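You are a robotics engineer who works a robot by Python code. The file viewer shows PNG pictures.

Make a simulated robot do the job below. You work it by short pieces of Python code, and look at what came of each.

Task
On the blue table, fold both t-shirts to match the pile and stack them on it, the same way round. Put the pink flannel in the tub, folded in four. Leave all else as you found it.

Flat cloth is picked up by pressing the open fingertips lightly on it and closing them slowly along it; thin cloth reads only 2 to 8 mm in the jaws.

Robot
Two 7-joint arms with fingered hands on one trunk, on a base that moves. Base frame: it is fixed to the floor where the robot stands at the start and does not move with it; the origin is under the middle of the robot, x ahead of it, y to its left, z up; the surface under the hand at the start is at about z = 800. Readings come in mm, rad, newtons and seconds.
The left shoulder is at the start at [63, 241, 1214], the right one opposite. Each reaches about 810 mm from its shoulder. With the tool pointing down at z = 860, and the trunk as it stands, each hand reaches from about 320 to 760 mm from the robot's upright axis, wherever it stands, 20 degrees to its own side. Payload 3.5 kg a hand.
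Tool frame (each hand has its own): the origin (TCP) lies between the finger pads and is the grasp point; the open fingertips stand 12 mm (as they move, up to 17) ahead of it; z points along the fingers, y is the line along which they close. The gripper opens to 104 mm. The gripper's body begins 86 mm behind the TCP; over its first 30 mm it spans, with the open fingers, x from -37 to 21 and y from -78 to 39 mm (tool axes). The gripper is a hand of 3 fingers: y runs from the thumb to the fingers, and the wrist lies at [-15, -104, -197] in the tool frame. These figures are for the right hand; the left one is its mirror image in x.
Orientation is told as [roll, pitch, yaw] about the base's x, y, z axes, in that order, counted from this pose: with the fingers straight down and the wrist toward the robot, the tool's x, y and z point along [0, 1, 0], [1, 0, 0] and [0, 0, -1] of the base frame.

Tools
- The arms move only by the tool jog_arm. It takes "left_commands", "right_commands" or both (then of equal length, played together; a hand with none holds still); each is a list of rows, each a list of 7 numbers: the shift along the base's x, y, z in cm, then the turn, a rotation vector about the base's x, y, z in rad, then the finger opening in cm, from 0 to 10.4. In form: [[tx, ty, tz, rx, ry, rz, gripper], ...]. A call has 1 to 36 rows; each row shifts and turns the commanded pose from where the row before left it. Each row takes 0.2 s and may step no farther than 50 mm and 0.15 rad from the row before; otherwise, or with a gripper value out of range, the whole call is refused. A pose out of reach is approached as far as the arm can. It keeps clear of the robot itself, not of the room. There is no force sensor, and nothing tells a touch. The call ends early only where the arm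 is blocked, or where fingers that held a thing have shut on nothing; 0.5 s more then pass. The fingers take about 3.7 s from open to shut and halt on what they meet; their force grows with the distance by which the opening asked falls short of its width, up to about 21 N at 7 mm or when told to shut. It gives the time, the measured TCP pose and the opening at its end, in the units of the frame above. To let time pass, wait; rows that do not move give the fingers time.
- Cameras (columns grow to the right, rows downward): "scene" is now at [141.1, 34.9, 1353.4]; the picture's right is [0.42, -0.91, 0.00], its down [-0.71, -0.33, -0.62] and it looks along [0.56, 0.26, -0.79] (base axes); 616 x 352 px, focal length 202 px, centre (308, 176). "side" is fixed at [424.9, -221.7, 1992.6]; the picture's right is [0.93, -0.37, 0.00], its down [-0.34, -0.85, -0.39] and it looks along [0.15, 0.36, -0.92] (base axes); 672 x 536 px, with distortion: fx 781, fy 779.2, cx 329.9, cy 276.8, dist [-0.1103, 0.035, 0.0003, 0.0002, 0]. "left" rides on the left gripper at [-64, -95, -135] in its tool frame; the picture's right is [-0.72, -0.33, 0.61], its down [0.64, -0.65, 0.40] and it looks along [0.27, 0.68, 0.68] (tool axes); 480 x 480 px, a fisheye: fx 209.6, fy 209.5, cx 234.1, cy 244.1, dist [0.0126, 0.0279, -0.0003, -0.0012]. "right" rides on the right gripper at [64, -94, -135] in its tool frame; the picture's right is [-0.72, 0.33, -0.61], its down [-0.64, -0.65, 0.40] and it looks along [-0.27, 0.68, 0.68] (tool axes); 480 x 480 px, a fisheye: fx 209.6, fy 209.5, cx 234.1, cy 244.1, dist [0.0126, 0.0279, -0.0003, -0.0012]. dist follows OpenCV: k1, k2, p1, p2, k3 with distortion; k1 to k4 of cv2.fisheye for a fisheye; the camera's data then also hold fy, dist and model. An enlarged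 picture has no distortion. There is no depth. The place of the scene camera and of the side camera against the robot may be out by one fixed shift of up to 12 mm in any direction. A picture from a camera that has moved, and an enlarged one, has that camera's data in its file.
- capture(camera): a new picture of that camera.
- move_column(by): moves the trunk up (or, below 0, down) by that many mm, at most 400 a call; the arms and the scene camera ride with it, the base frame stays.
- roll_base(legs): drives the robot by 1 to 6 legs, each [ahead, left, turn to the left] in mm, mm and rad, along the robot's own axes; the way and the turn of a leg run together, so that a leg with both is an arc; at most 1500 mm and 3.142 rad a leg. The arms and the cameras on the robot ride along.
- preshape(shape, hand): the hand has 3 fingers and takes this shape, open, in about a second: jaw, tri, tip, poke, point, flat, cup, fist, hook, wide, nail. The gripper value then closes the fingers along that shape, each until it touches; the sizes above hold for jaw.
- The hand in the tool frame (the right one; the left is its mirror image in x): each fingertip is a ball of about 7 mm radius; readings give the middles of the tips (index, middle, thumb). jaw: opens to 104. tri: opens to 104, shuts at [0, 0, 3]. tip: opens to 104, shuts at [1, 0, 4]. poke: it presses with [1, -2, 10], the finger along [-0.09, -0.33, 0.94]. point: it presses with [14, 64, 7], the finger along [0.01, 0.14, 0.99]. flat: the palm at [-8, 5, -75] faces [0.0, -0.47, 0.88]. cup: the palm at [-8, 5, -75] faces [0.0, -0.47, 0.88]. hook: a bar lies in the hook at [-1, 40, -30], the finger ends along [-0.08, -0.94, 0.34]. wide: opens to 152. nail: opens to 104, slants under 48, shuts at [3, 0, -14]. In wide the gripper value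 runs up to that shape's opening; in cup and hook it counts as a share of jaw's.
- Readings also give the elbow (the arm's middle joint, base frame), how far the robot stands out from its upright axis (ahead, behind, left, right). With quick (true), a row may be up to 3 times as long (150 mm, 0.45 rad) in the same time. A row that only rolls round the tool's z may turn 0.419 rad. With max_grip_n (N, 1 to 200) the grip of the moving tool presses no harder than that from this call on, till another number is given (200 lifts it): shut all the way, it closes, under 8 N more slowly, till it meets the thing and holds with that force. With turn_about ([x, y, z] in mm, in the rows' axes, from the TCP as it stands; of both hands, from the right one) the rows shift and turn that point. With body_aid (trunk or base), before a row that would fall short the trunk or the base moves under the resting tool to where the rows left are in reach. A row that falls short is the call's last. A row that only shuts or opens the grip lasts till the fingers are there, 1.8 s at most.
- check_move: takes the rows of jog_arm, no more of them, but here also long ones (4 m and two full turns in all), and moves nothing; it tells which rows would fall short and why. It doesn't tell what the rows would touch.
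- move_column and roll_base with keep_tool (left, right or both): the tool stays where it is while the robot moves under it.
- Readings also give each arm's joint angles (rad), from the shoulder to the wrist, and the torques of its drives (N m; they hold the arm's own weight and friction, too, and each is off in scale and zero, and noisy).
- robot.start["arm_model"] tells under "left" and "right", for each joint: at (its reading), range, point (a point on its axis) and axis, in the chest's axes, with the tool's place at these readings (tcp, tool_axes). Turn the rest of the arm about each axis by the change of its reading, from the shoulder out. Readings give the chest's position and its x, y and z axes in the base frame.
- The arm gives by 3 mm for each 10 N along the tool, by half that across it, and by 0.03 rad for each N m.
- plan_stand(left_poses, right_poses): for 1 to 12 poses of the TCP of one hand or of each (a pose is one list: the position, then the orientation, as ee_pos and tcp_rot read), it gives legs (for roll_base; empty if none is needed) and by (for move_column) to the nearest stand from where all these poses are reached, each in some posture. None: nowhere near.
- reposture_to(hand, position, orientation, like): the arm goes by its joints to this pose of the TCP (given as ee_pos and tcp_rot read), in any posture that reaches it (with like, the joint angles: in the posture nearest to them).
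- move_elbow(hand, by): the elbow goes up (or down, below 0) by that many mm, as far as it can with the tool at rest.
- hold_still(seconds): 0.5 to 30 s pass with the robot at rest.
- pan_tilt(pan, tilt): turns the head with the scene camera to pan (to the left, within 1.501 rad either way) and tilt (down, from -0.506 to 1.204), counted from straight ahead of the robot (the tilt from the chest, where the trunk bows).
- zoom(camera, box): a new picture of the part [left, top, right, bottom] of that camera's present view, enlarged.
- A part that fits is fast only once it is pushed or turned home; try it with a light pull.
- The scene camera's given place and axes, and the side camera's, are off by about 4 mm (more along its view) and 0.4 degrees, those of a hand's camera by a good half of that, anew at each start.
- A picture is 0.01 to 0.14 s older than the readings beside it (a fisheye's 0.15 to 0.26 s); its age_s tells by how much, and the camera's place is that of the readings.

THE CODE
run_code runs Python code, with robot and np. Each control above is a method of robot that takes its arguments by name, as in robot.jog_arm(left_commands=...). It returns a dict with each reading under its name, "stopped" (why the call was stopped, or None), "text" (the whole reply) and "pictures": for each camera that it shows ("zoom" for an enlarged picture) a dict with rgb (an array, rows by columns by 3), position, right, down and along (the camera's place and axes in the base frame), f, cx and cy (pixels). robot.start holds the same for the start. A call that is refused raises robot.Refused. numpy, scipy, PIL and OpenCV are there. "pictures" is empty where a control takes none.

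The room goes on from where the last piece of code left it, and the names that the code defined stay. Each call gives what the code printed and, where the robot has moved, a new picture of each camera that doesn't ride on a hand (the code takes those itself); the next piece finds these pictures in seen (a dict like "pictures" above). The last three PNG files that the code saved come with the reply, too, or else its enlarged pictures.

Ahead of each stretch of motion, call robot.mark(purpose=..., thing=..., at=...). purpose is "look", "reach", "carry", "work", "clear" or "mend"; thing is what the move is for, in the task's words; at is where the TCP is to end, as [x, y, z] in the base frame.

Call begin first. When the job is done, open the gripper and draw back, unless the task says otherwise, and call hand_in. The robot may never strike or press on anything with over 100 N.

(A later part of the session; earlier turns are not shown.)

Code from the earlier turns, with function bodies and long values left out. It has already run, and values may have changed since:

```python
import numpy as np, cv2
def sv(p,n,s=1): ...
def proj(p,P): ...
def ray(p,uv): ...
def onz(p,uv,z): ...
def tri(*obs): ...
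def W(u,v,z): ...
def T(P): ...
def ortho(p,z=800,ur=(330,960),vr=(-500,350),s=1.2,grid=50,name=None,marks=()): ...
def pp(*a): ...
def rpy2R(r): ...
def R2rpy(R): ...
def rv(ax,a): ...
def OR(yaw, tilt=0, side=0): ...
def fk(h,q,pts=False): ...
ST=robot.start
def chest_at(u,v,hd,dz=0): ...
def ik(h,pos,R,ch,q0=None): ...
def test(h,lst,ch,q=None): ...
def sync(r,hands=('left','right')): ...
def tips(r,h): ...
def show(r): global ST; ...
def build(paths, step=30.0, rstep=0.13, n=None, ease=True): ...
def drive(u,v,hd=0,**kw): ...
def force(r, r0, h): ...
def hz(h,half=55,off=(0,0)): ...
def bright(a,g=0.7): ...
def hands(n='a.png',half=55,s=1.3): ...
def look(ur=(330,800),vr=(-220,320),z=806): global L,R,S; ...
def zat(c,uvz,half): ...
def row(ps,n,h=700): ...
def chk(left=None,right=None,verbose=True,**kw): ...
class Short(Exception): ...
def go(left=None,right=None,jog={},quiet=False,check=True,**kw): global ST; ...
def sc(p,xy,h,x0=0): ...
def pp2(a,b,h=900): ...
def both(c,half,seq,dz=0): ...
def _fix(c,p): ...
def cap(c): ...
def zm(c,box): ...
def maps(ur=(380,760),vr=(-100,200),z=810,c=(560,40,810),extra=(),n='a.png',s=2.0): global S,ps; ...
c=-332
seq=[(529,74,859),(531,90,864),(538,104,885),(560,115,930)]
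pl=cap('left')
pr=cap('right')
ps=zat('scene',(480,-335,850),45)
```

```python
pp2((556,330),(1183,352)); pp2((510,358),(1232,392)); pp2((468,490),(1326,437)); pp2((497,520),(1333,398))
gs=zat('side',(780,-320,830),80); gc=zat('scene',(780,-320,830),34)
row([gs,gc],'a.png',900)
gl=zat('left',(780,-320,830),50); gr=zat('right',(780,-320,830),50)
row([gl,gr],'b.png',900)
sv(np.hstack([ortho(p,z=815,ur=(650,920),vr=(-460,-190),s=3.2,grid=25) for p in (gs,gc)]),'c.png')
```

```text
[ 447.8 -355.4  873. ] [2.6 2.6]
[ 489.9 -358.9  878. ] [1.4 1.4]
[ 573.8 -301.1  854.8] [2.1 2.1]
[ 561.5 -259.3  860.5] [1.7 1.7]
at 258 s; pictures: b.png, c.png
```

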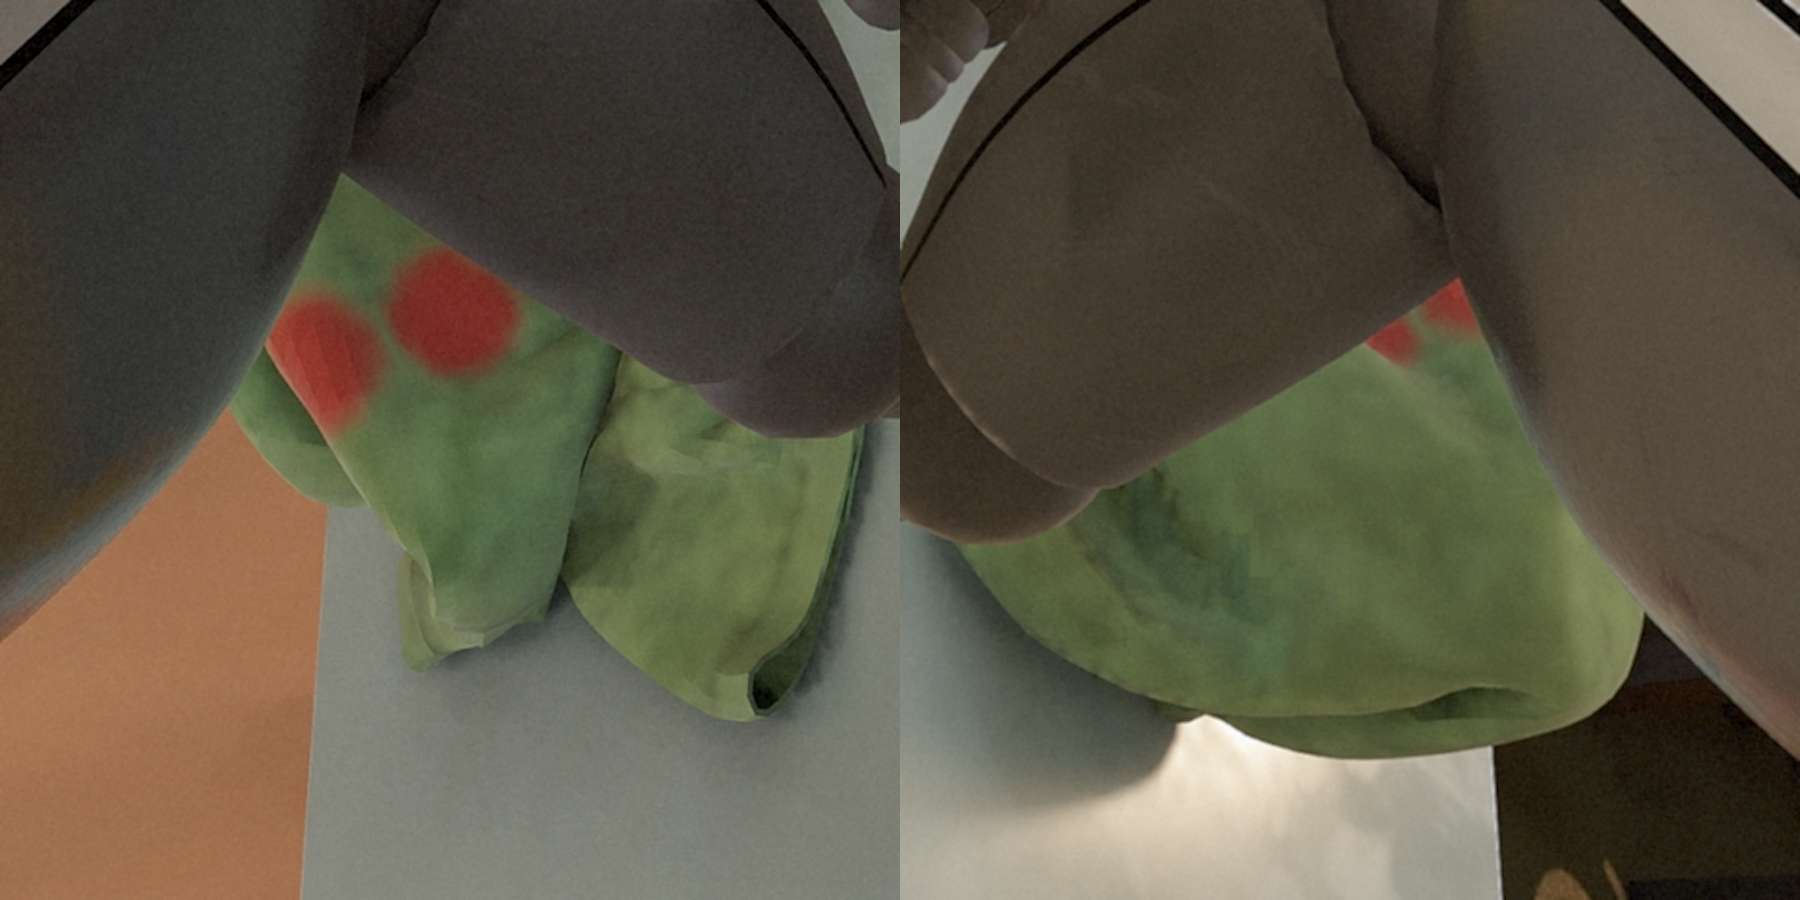

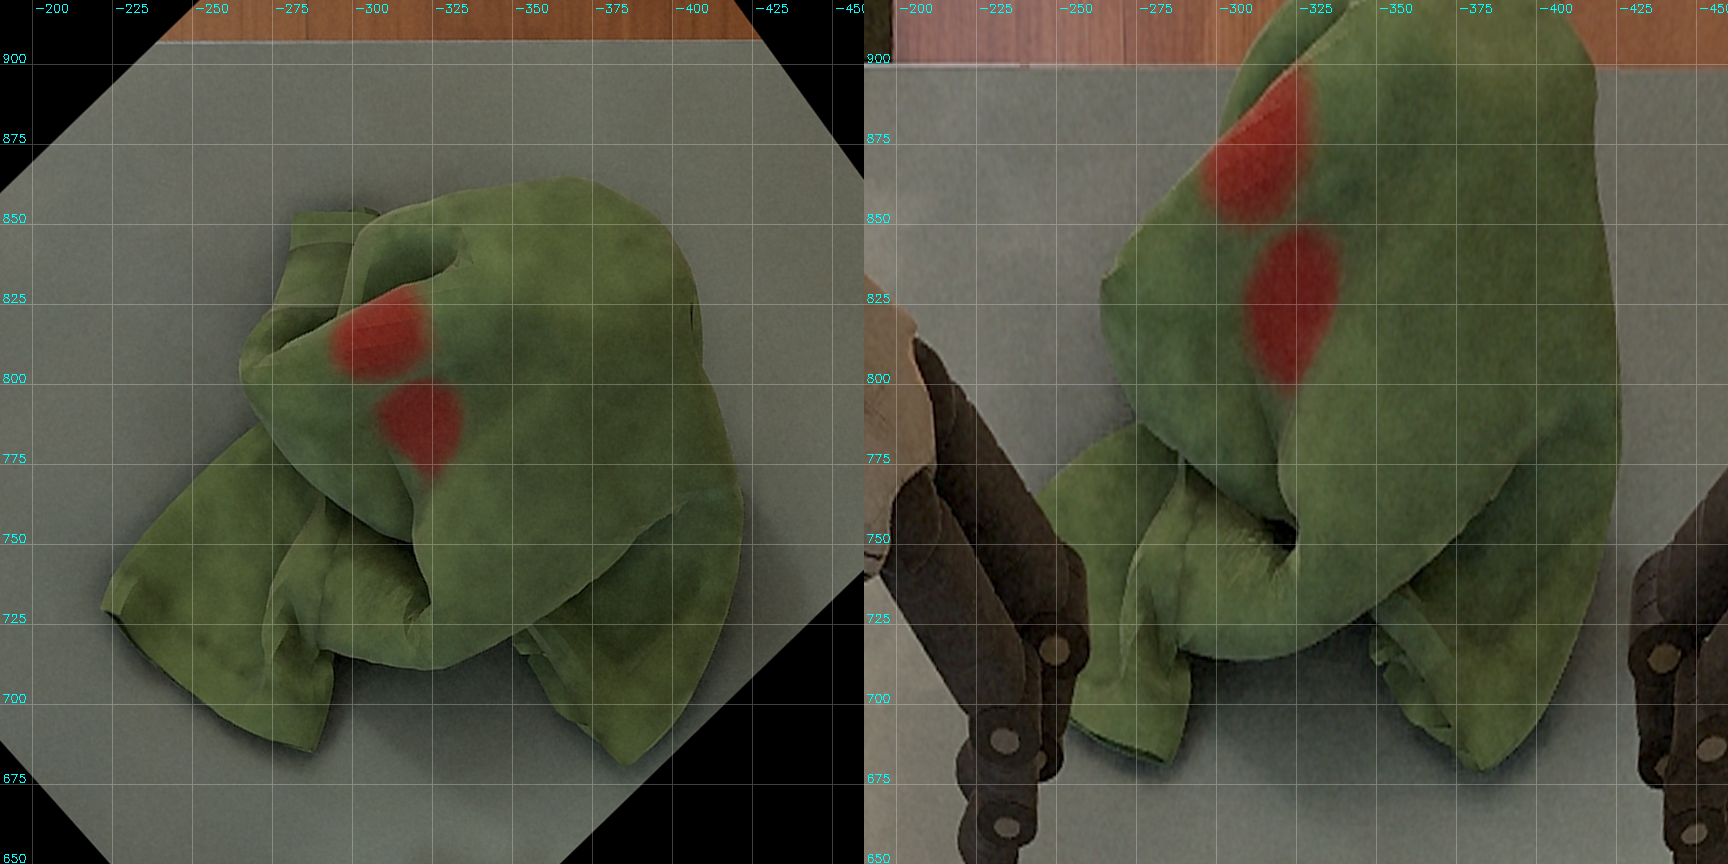

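View /workdir/runs/start0/a.png

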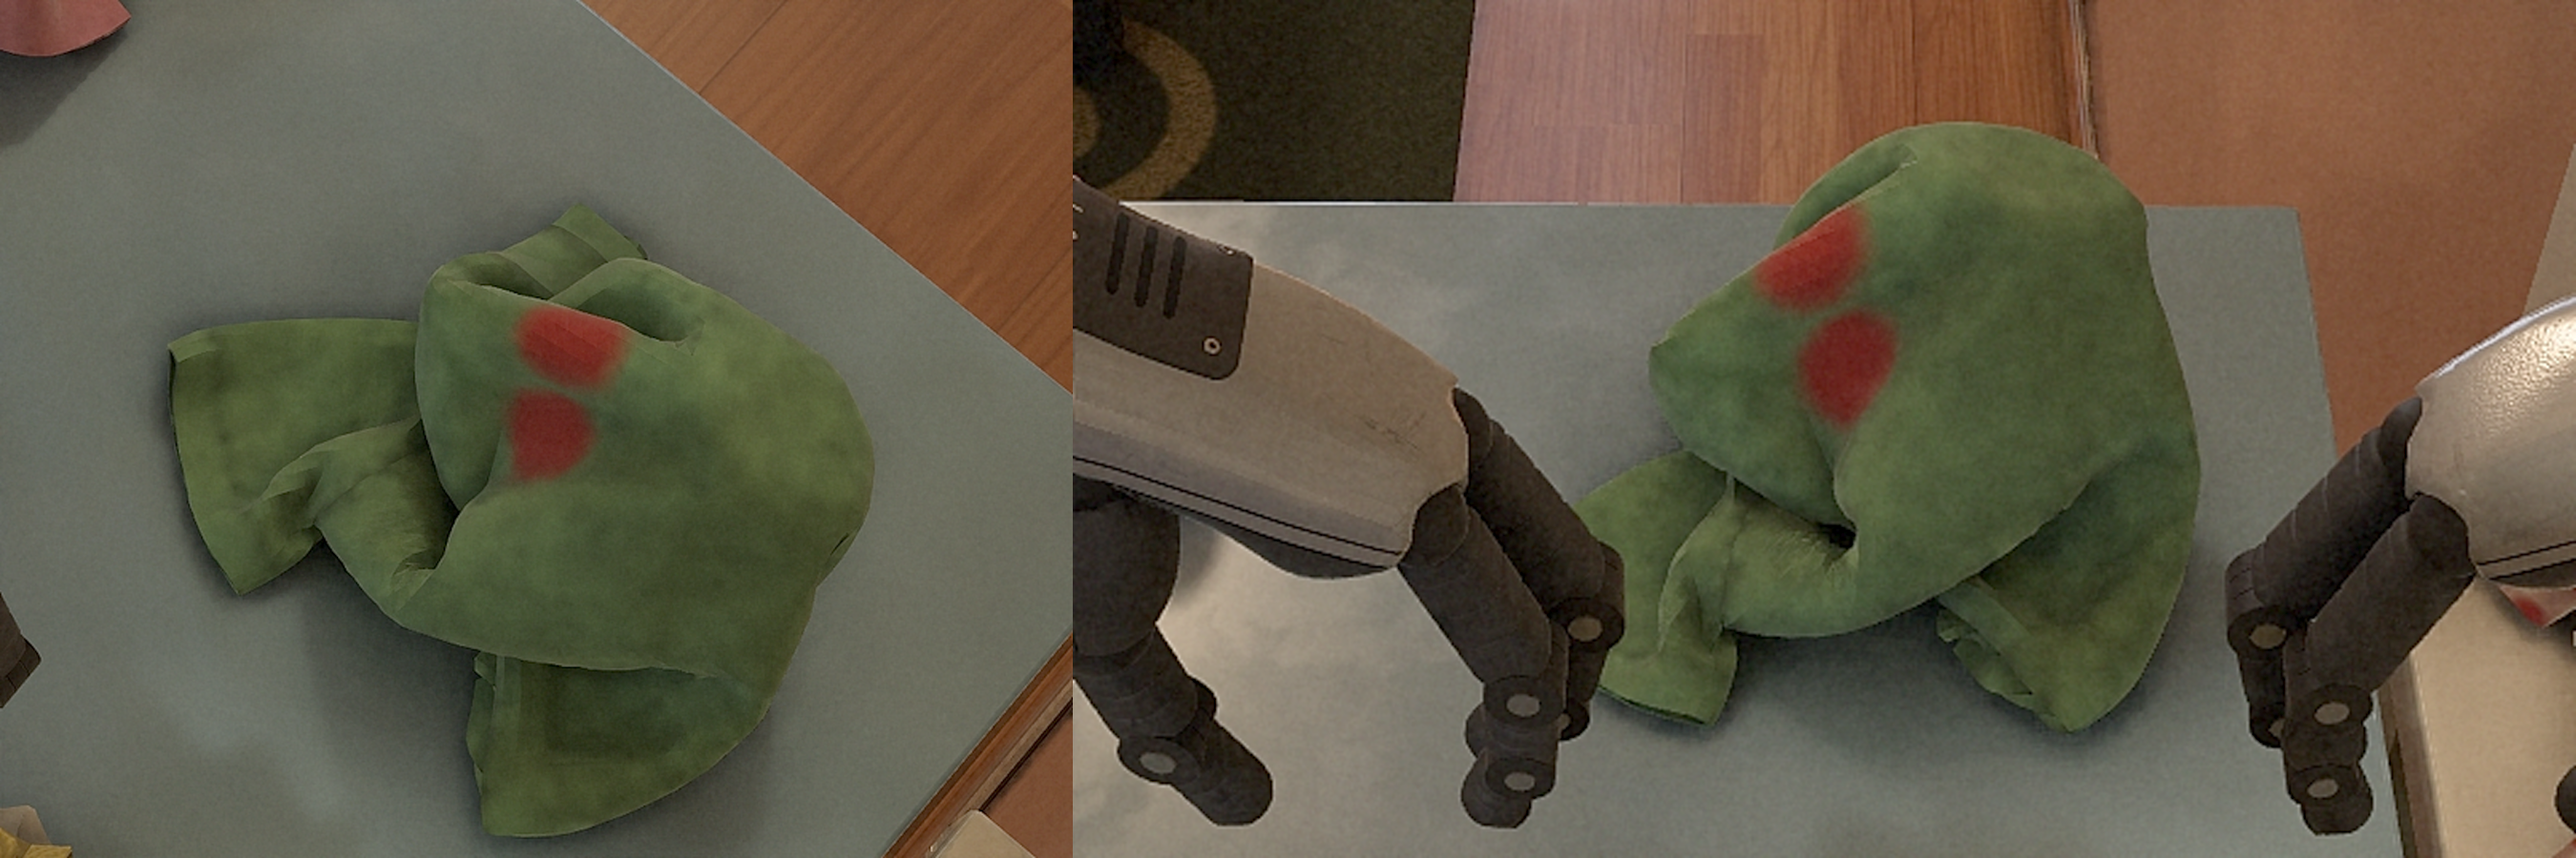

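```python
def enh(rgb,clip=3.0):
    lab=cv2.cvtColor(rgb,cv2.COLOR_RGB2LAB); lab[...,0]=cv2.createCLAHE(clip,(4,4)).apply(lab[...,0])
    return cv2.cvtColor(lab,cv2.COLOR_LAB2RGB)
ims=[zat('side',(780,-325,830),62) for _ in range(4)]
m=np.mean([p['rgb'].astype(float) for p in ims],0).astype(np.uint8)
f=m.astype(float)+5; ratio=np.clip((f[...,0]/f[...,1]-0.55)/0.45,0,1)
a=cv2.resize(enh(m),(900,900),interpolation=cv2.INTER_CUBIC); b=cv2.resize(cv2.GaussianBlur((ratio*255).astype(np.uint8),(0,0),1.5),(900,900))
sv(np.hstack([a,np.dstack([b]*3)]),'a.png')
gl=zat('left',(820,-285,810),30)
sv(cv2.resize(enh(gl['rgb']),(900,900),interpolation=cv2.INTER_CUBIC),'b.png')
```

```text
at 258 s; pictures: a.png, b.png
```

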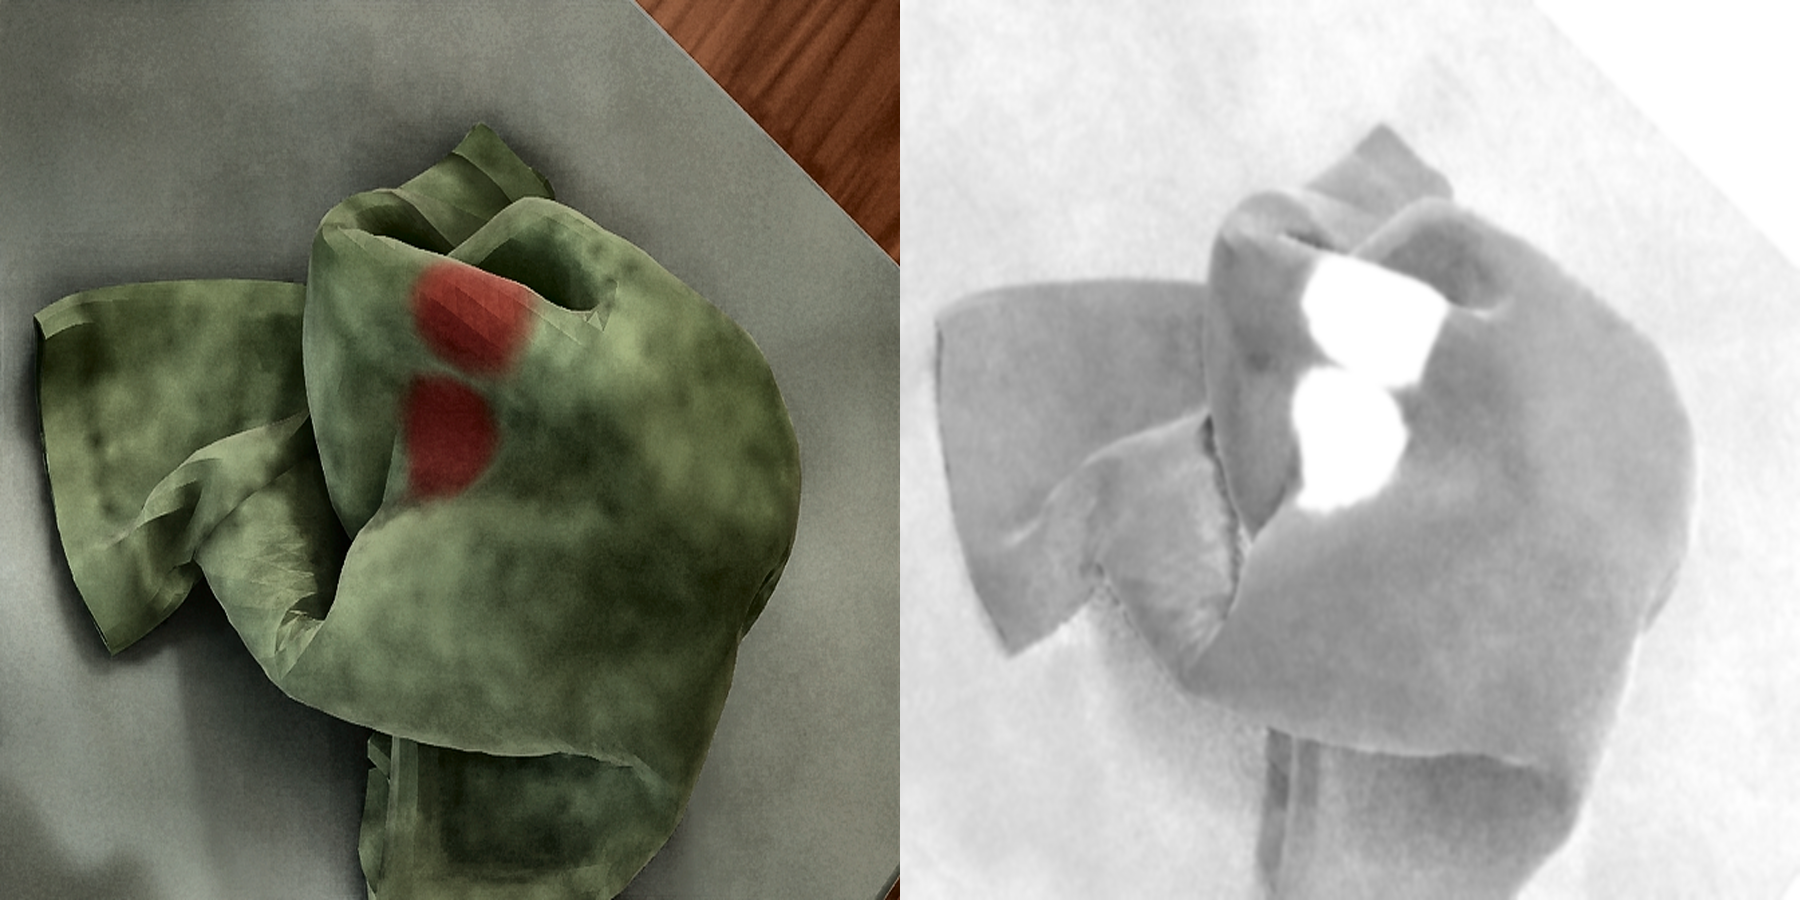

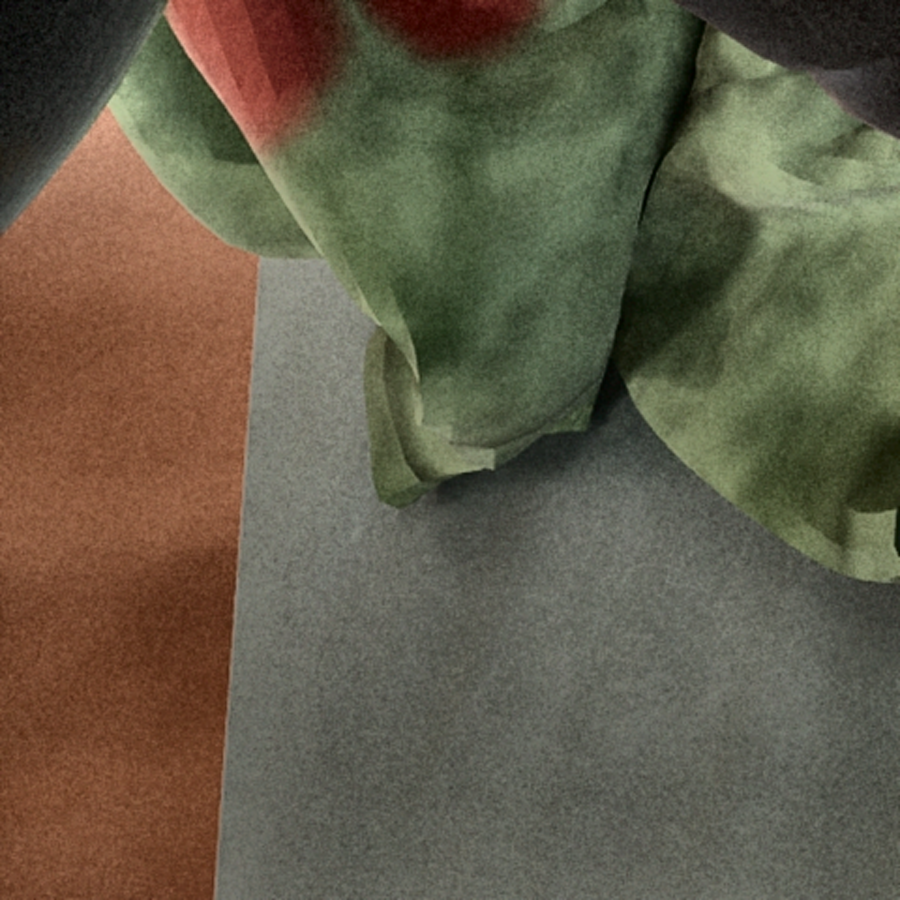

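```python
for bu,bv,hd in ((129,-300,0),(129,-330,0),(129,-300,10)):
    ch=chest_at(bu,bv,hd); print('base',bu,bv,hd)
    test('left',[(700,-230,900,-30,3,0),(756,-251,811.5,25,0,0),(700,-200,1000,0,15,0),(620,-150,1200,-10,40,-20),(600,-130,1300,-15,55,-30)],ch,np.array(ST['left_joint angles']))
print([ (j['range']) for j in robot.start['arm_model']['left']['joints']] if 'joints' in robot.start['arm_model']['left'] else robot.start['arm_model']['left'])
```

```text
base 129 -300 0
left (700, -230, 900, -30, 3, 0) [ 1.22  0.52 -1.31  1.61  0.79 -1.    0.61] err 0.0 0.000 margin 0.91 elbow [ 442.   66. 1095.]
left (756, -251, 811.5, 25, 0, 0) [ 1.19 -0.01 -1.37  0.85  0.41 -1.26  1.47] err 0.0 0.000 margin 0.39 elbow [ 460.  -92. 1073.]
left (700, -200, 1000, 0, 15, 0) [ 1.44  0.57 -1.44  1.92  0.49 -1.42  1.37] err 0.0 0.000 margin 0.58 elbow [ 455.   79. 1152.]
left (620, -150, 1200, -10, 40, -20) [ 1.43  1.18 -1.03  2.43  0.64 -0.91  1.33] err 0.0 0.000 margin 0.08 elbow [ 331.  209. 1192.]
left (600, -130, 1300, -15, 55, -30) [ 1.42  1.37 -0.89  2.34  0.87 -0.39  1.18] err 0.0 0.000 margin 0.17 elbow [ 277.  232. 1209.]
base 129 -330 0
left (700, -230, 900, -30, 3, 0) [ 1.21  0.6  -1.29  1.64  0.83 -0.97  0.56] err 0.0 0.000 margin 0.88 elbow [ 431.   57. 1097.]
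left (756, -251, 811.5, 25, 0, 0) [ 1.17  0.09 -1.34  0.96  0.39 -1.28  1.45] err 0.0 0.000 margin 0.49 elbow [ 458.  -91. 1068.]
left (700, -200, 1000, 0, 15, 0) [ 1.4   0.66 -1.39  1.96  0.49 -1.39  1.32] err 0.0 0.000 margin 0.55 elbow [ 440.   73. 1146.]
left (620, -150, 1200, -10, 40, -20) [ 1.4   1.29 -1.01  2.42  0.71 -0.79  1.27] err 0.0 0.000 margin 0.10 elbow [ 299.  194. 1198.]
left (600, -130, 1300, -15, 55, -30) [ 1.43  1.47 -0.92  2.3   1.1  -0.28  0.97] err 0.0 0.000 margin 0.22 elbow [ 248.  208. 1217.]
base 129 -300 10
left (700, -230, 900, -30, 3, 0) [ 1.29  0.25 -1.38  1.37  0.87 -0.93  0.48] err 0.0 0.000 margin 0.65 elbow [ 416.   43. 1102.]
left (756, -251, 811.5, 25, 0, 0) [ 1.26 -0.38 -1.56  0.36  0.6  -1.    1.34] err 7.6 0.015 margin 0.02 elbow [ 416. -146. 1103.]
left (700, -200, 1000, 0, 15, 0) [ 1.48  0.32 -1.48  1.72  0.51 -1.32  1.3 ] err 0.0 0.000 margin 0.68 elbow [ 423.   65. 1154.]
left (620, -150, 1200, -10, 40, -20) [ 1.44  0.88 -1.06  2.27  0.65 -0.9   1.21] err 0.0 0.000 margin 0.24 elbow [ 319.  197. 1175.]
left (600, -130, 1300, -15, 55, -30) [ 1.46  1.03 -0.93  2.19  0.95 -0.44  1.  ] err 0.0 0.000 margin 0.32 elbow [ 278.  222. 1190.]
{'at': [0.46635, 0.78592, -0.02566, 2.14414, 0.73566, -1.67517, 0.41155], 'range': [[-1.15192, 2.96706], [-0.40143, 2.56563], [-2.56563, 2.56563], [0.03491, 2.51327], [-2.86234, 2.86234], [-2.00713, 2.00713], [-3.00197, 3.00197]], 'point': [[20.0, 173.5, 0.0], [20.0, 240.5, 0.0], [48.8, 304.5, -57.1], [141.7, 453.4, -178.0], [215.5, 434.6, -123.5], [326.2, 359.1, 10.2], [364.3, 359.1, -29.4]], 'axis': [[0.0, -1.0, 0.0], [0.8932, 0.0, 0.4496], [-0.3178, -0.7074, 0.6313], [0.2951, -0.7065, -0.6432], [-0.5846, 0.3989, -0.7065], [-0.2883, -0.9161, -0.2787], [-0.6933, -0.001, 0.7206]], 'slides': [False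, False, False, False, False, False, False], 'tcp': [453.6, 344.3, -173.1], 'tool_axes': [[0.0001, 1.0, 0.0015], [0.9928, -0.0003, 0.12], [0.12, 0.0015, -0.9928]]}
at 258 s; pictures: none, as the robot has not moved
```

```python
robot.mark(purpose='reach',thing='green t-shirt',at=W(756,-251,850).tolist())
drive(129,-315)
go([((690,-235,915),OR(-30,3,0),38),((752,-249,862),OR(25,0,0),38)],step=25)
pl=zat('left',(760,-255,810),60); gs=zat('side',(760,-255,810),62); gc=zat('scene',(760,-255,810),30)
sv(np.hstack([ortho(p,z=805,ur=(660,860),vr=(-340,-170),s=3.5,grid=25) for p in (pl,gs,gc)]),'a.png')
row([pl],'b.png',900)
```

```text
t 259.4 stopped: None
  left uvz [ 611.8 -235.1  929.8] cmd [ 611.8 -235.1  929.8] dR 0.000 grip 40.7 q [ 1.56  0.67 -1.69  1.6   2.   -0.81 -0.86]
      tips [[606.3, -263.0, 928.6], [624.4, -261.8, 927.8], [610.8, -207.2, 924.2]] tq [14.16, 0.59, 5.92, 0.25, 0.46, 0.34, 0.01]
  right uvz [ 612.6 -465.1  929.7] cmd [ 612.6 -465.1  929.7] dR 0.000 grip 38.9 q [ 1.21  0.79 -1.18  1.61  1.79 -1.12 -0.92]
      tips [[607.8, -437.8, 928.8], [624.2, -438.2, 928.0], [611.9, -492.9, 924.3]] tq [12.22, 2.86, 5.57, 1.64, 0.49, 0.39, -0.04]
base [ 127.1 -317.7    0. ] 0.1
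t 263.2 stopped: None
  left uvz [ 752.2 -248.8  861.5] cmd [ 752. -249.  862.] dR 0.003 grip 39.8 q [ 1.48  0.11 -1.77  1.08  0.81 -1.26  1.65]
      tips [[779.9, -243.0, 857.9], [771.0, -227.5, 856.8], [727.3, -260.2, 859.0]] tq [16.16, -0.45, 4.08, 0.0, -0.64, 0.0, 0.07]
  right uvz [ 613.2 -465.4  929.5] cmd [ 612.6 -465.1  929.7] dR 0.000 grip 38.9 q [ 1.21  0.79 -1.18  1.61  1.79 -1.12 -0.92]
      tips [[608.4, -438.1, 928.6], [624.8, -438.4, 927.8], [612.5, -493.2, 924.1]] tq [11.89, 2.58, 5.69, 1.64, 0.55, 0.41, -0.05]
at 263 s; pictures: scene, side, a.png, b.png
```

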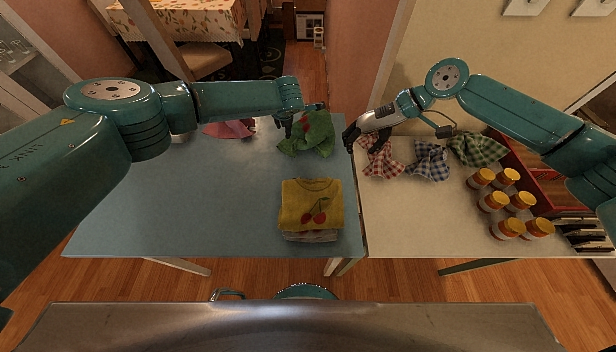

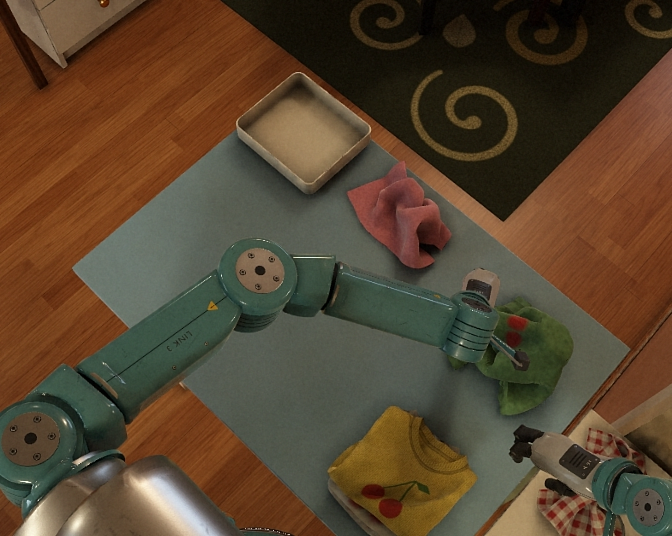

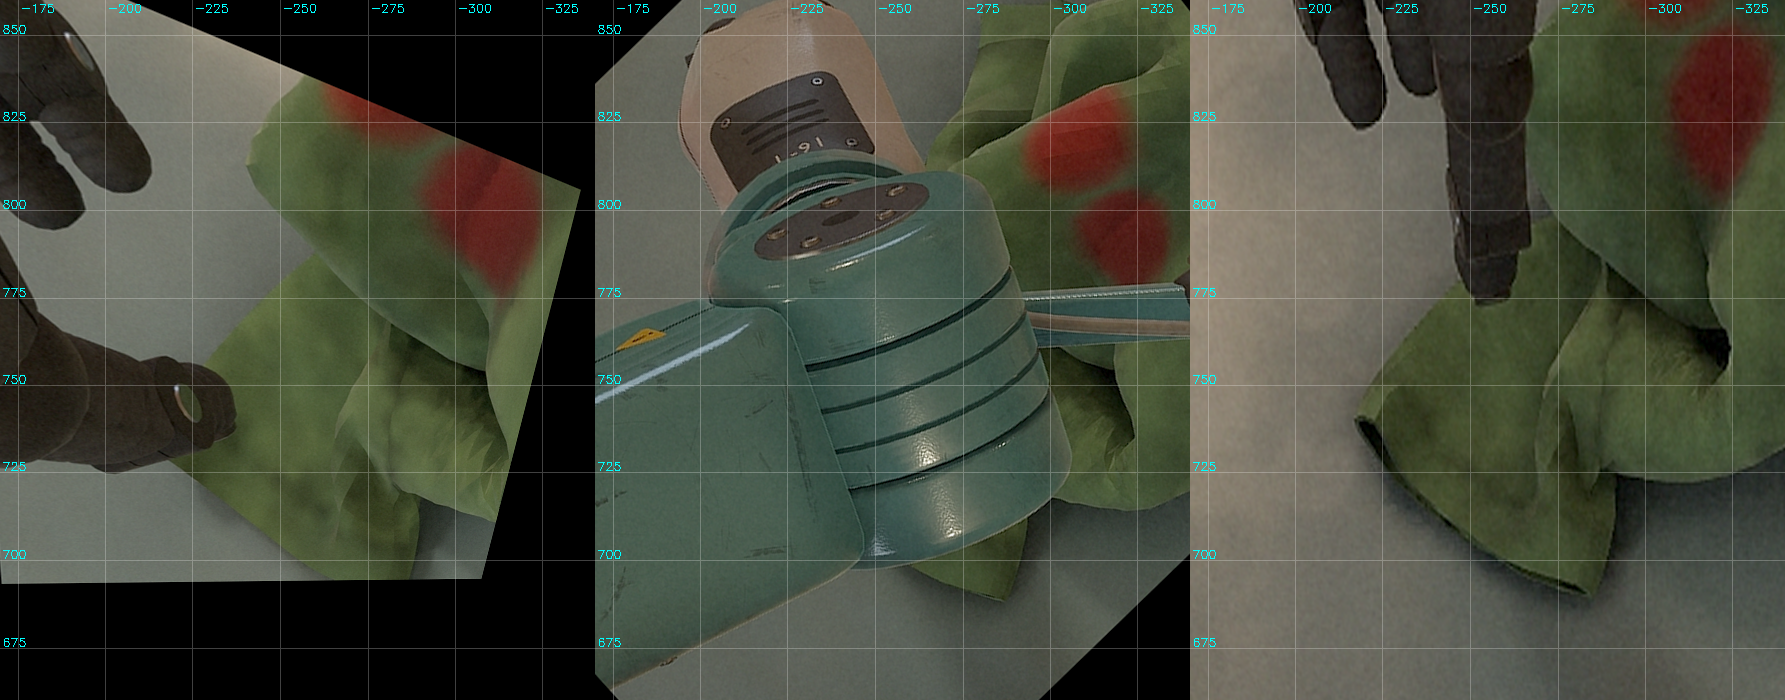

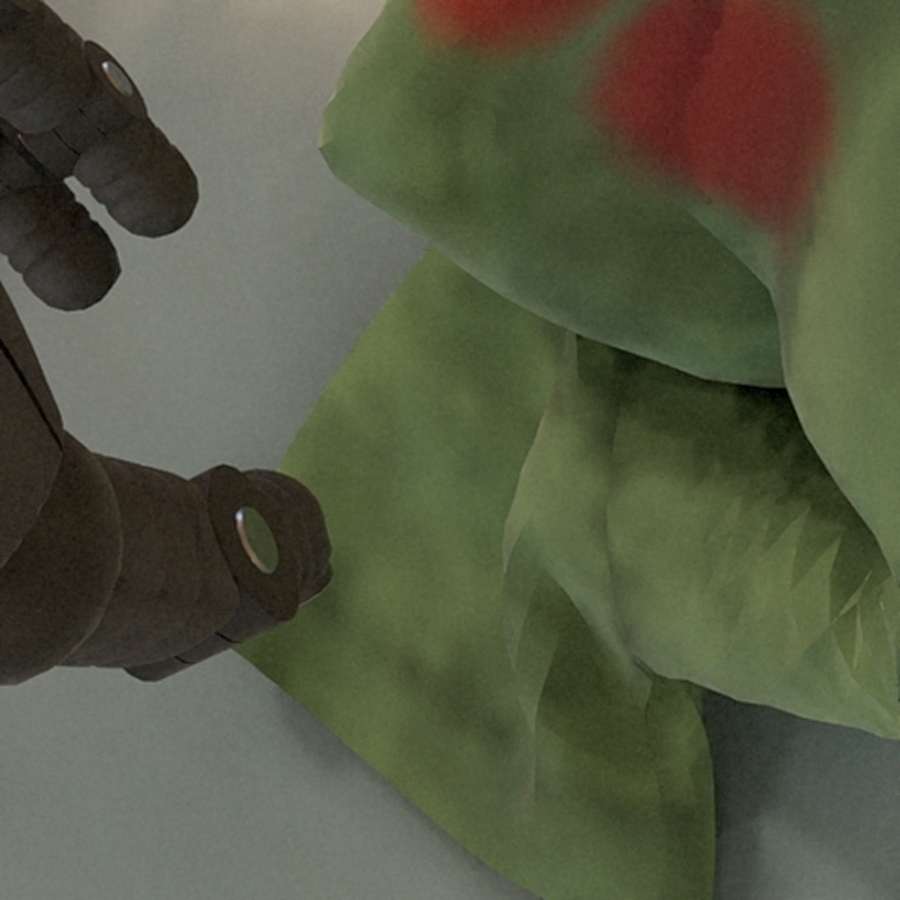

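```python
go([((753,-246,825),OR(27,-2,0),38),((753,-246,811.5),OR(27,-2,0),38)],step=14)
a=hz('left',70)
go([((740,-253,811),OR(27,0,0),0)],n=9,ease=False,jog=dict(max_grip_n=13))
row([a,hz('left',70)],'a.png',700)
```

```text
t 264.9 stopped: None
  left uvz [ 754.  -245.9  812.6] cmd [ 753.  -246.   811.5] dR 0.005 grip 39.8 q [ 1.39  0.04 -1.8   0.88  0.81 -1.15  1.63]
      tips [[779.9, -239.3, 807.0], [771.9, -224.0, 807.2], [729.4, -258.1, 810.8]] tq [14.6, -1.44, 3.35, -0.66, -0.35, 0.08, -0.03]
  right uvz [ 613.  -465.4  929.6] cmd [ 612.6 -465.1  929.7] dR 0.000 grip 38.9 q [ 1.2   0.79 -1.18  1.6   1.79 -1.12 -0.92]
      tips [[608.2, -438.1, 928.7], [624.6, -438.5, 927.9], [612.3, -493.2, 924.2]] tq [12.06, 2.57, 5.58, 1.48, 0.53, 0.39, -0.06]
t 266.9 stopped: None
  left uvz [ 741.2 -253.1  811. ] cmd [ 740. -253.  811.] dR 0.005 grip 11.2 q [ 1.38  0.05 -1.82  0.98  0.75 -1.2   1.72]
      tips [[753.4, -253.7, 807.4], [744.4, -238.6, 809.1], [737.2, -255.8, 810.4]] tq [14.65, -1.56, 3.37, 0.0, -0.27, -0.15, -0.04]
  right uvz [ 613.1 -465.4  929.5] cmd [ 612.6 -465.1  929.7] dR 0.000 grip 38.9 q [ 1.2   0.79 -1.18  1.6   1.79 -1.12 -0.92]
      tips [[608.3, -438.2, 928.6], [624.7, -438.5, 927.8], [612.4, -493.3, 924.1]] tq [12.23, 2.44, 5.68, 1.69, 0.5, 0.38, -0.03]
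at 267 s; pictures: scene, side, a.png
```

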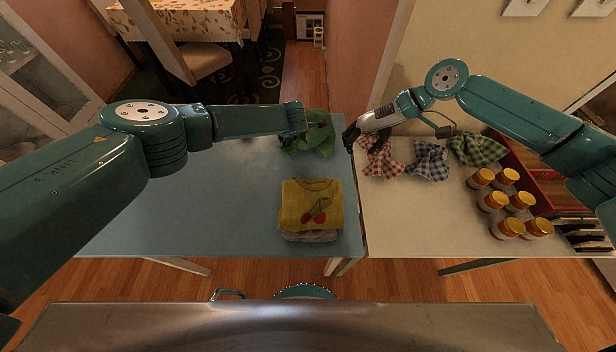

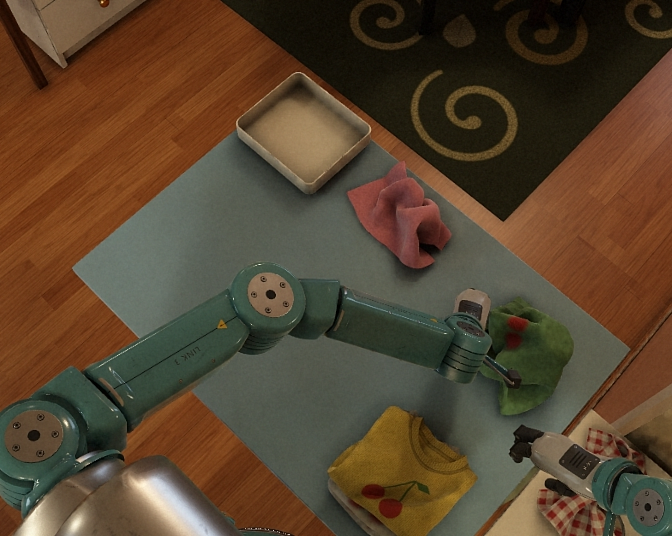

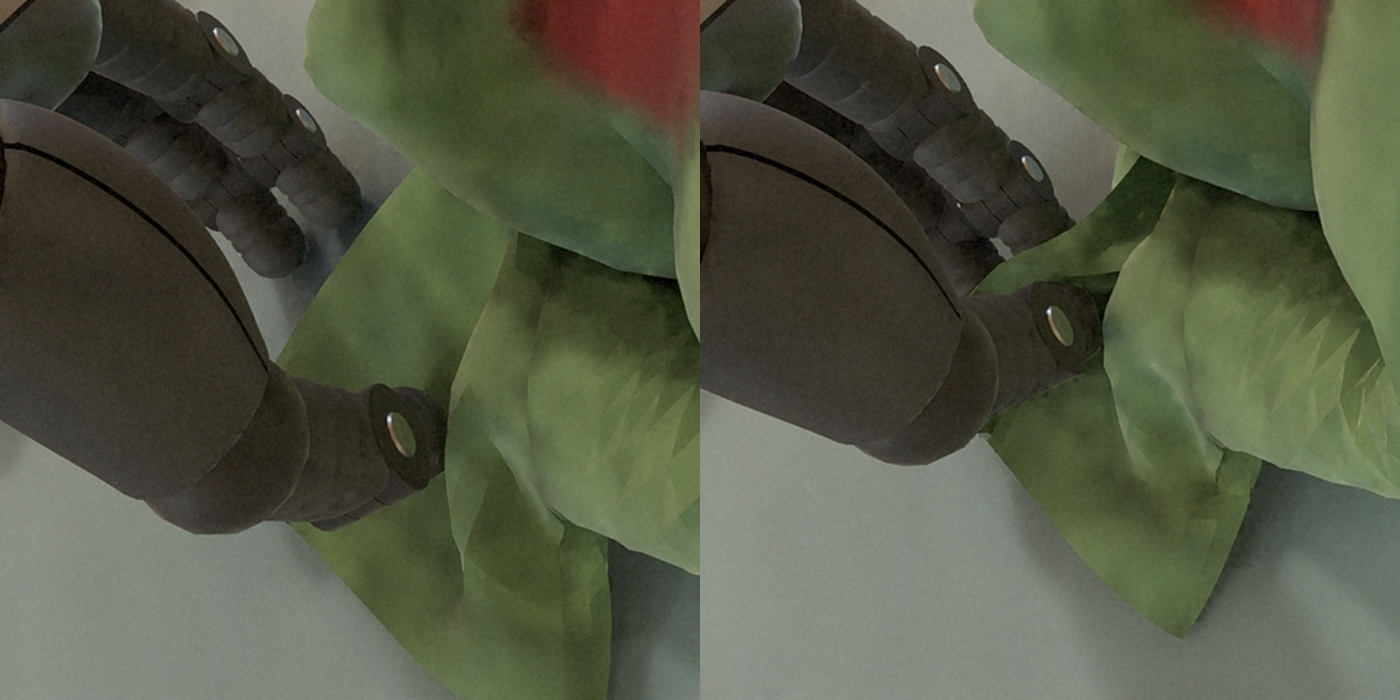

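```python
robot.mark(purpose='carry',thing='green t-shirt',at=W(680,-170,1230).tolist())
go([((738,-252,860),OR(22,3,0),0),((725,-240,980),OR(5,15,-8),0),((700,-205,1120),OR(-5,32,-18),0),((680,-165,1230),OR(-10,45,-25),0)],step=28)
gc=zat('scene',(690,-200,1000),100); gr=cap('right'); gs=zat('side',(690,-200,1000),150)
row([gc,gr],'a.png',900); row([gs],'b.png',800)
```

```text
t 271.0 stopped: None
  left uvz [ 679.9 -164.8 1230.1] cmd [ 680. -165. 1230.] dR 0.004 grip 8.1 q [ 1.93  1.14 -1.61  2.16  0.51 -0.54  1.55]
      tips [[686.6, -172.4, 1236.9], [692.7, -158.8, 1231.4], [677.2, -165.1, 1226.6]] tq [10.1, -2.06, 6.22, -1.5, -0.46, 0.21, 0.05]
  right uvz [ 613.2 -465.4  929.4] cmd [ 612.6 -465.1  929.7] dR 0.000 grip 38.9 q [ 1.21  0.79 -1.18  1.61  1.79 -1.12 -0.92]
      tips [[608.4, -438.1, 928.5], [624.8, -438.4, 927.7], [612.5, -493.2, 924.0]] tq [12.55, 2.47, 5.56, 1.57, 0.51, 0.36, -0.01]
at 272 s; pictures: scene, side, b.png
```

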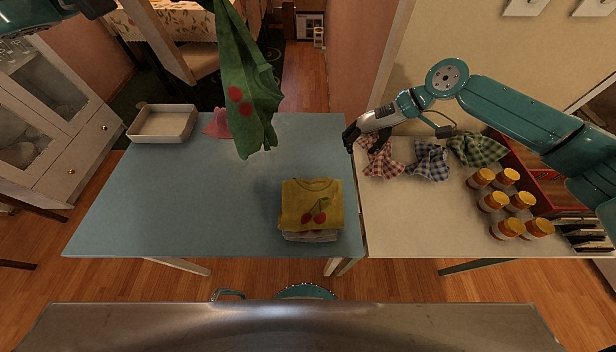

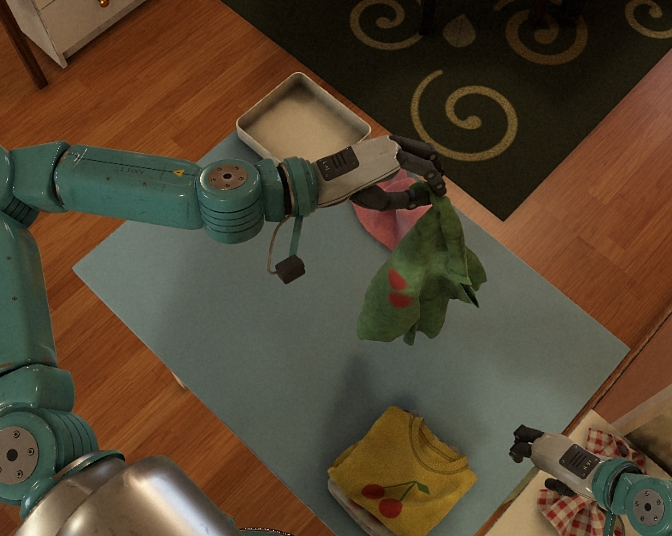

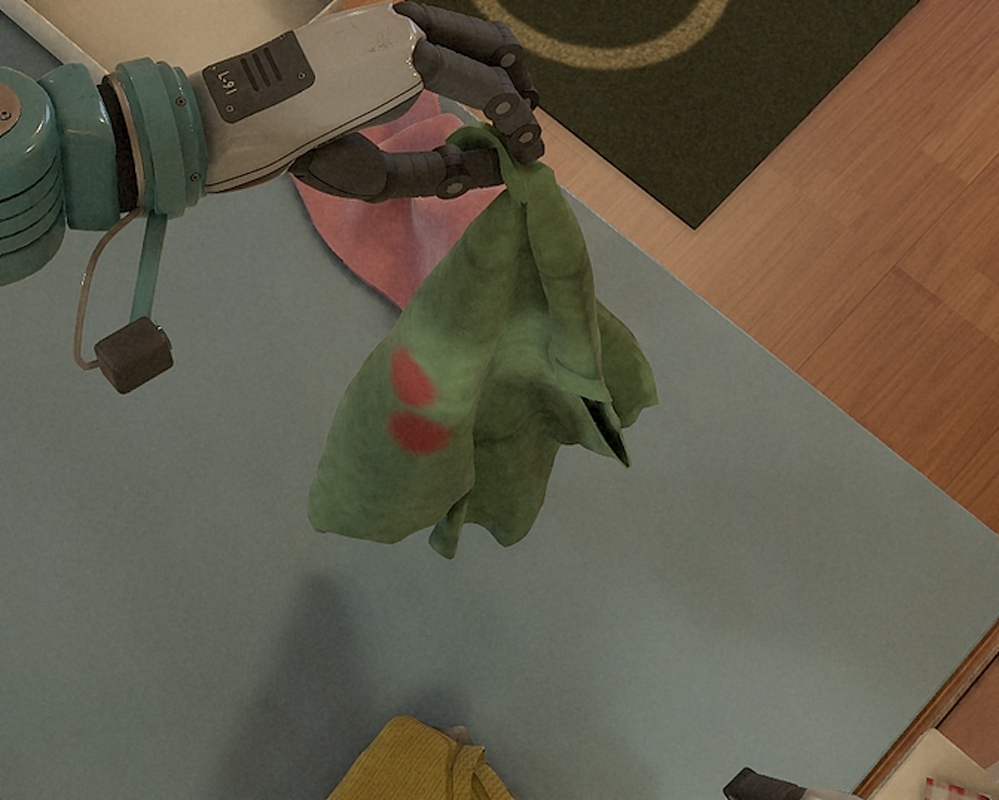

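```python
gc=zat('scene',(690,-200,950),62); gr=zat('right',(690,-200,950),70); gs=zat('side',(690,-200,950),80)
for p in (gc,gr,gs): p['rgb']=enh(p['rgb'],1.5)
row([gc],'a.png',950); row([gr],'b.png',950); row([gs],'c.png',950)
```

```text
at 275 s; pictures: a.png, b.png, c.png
```

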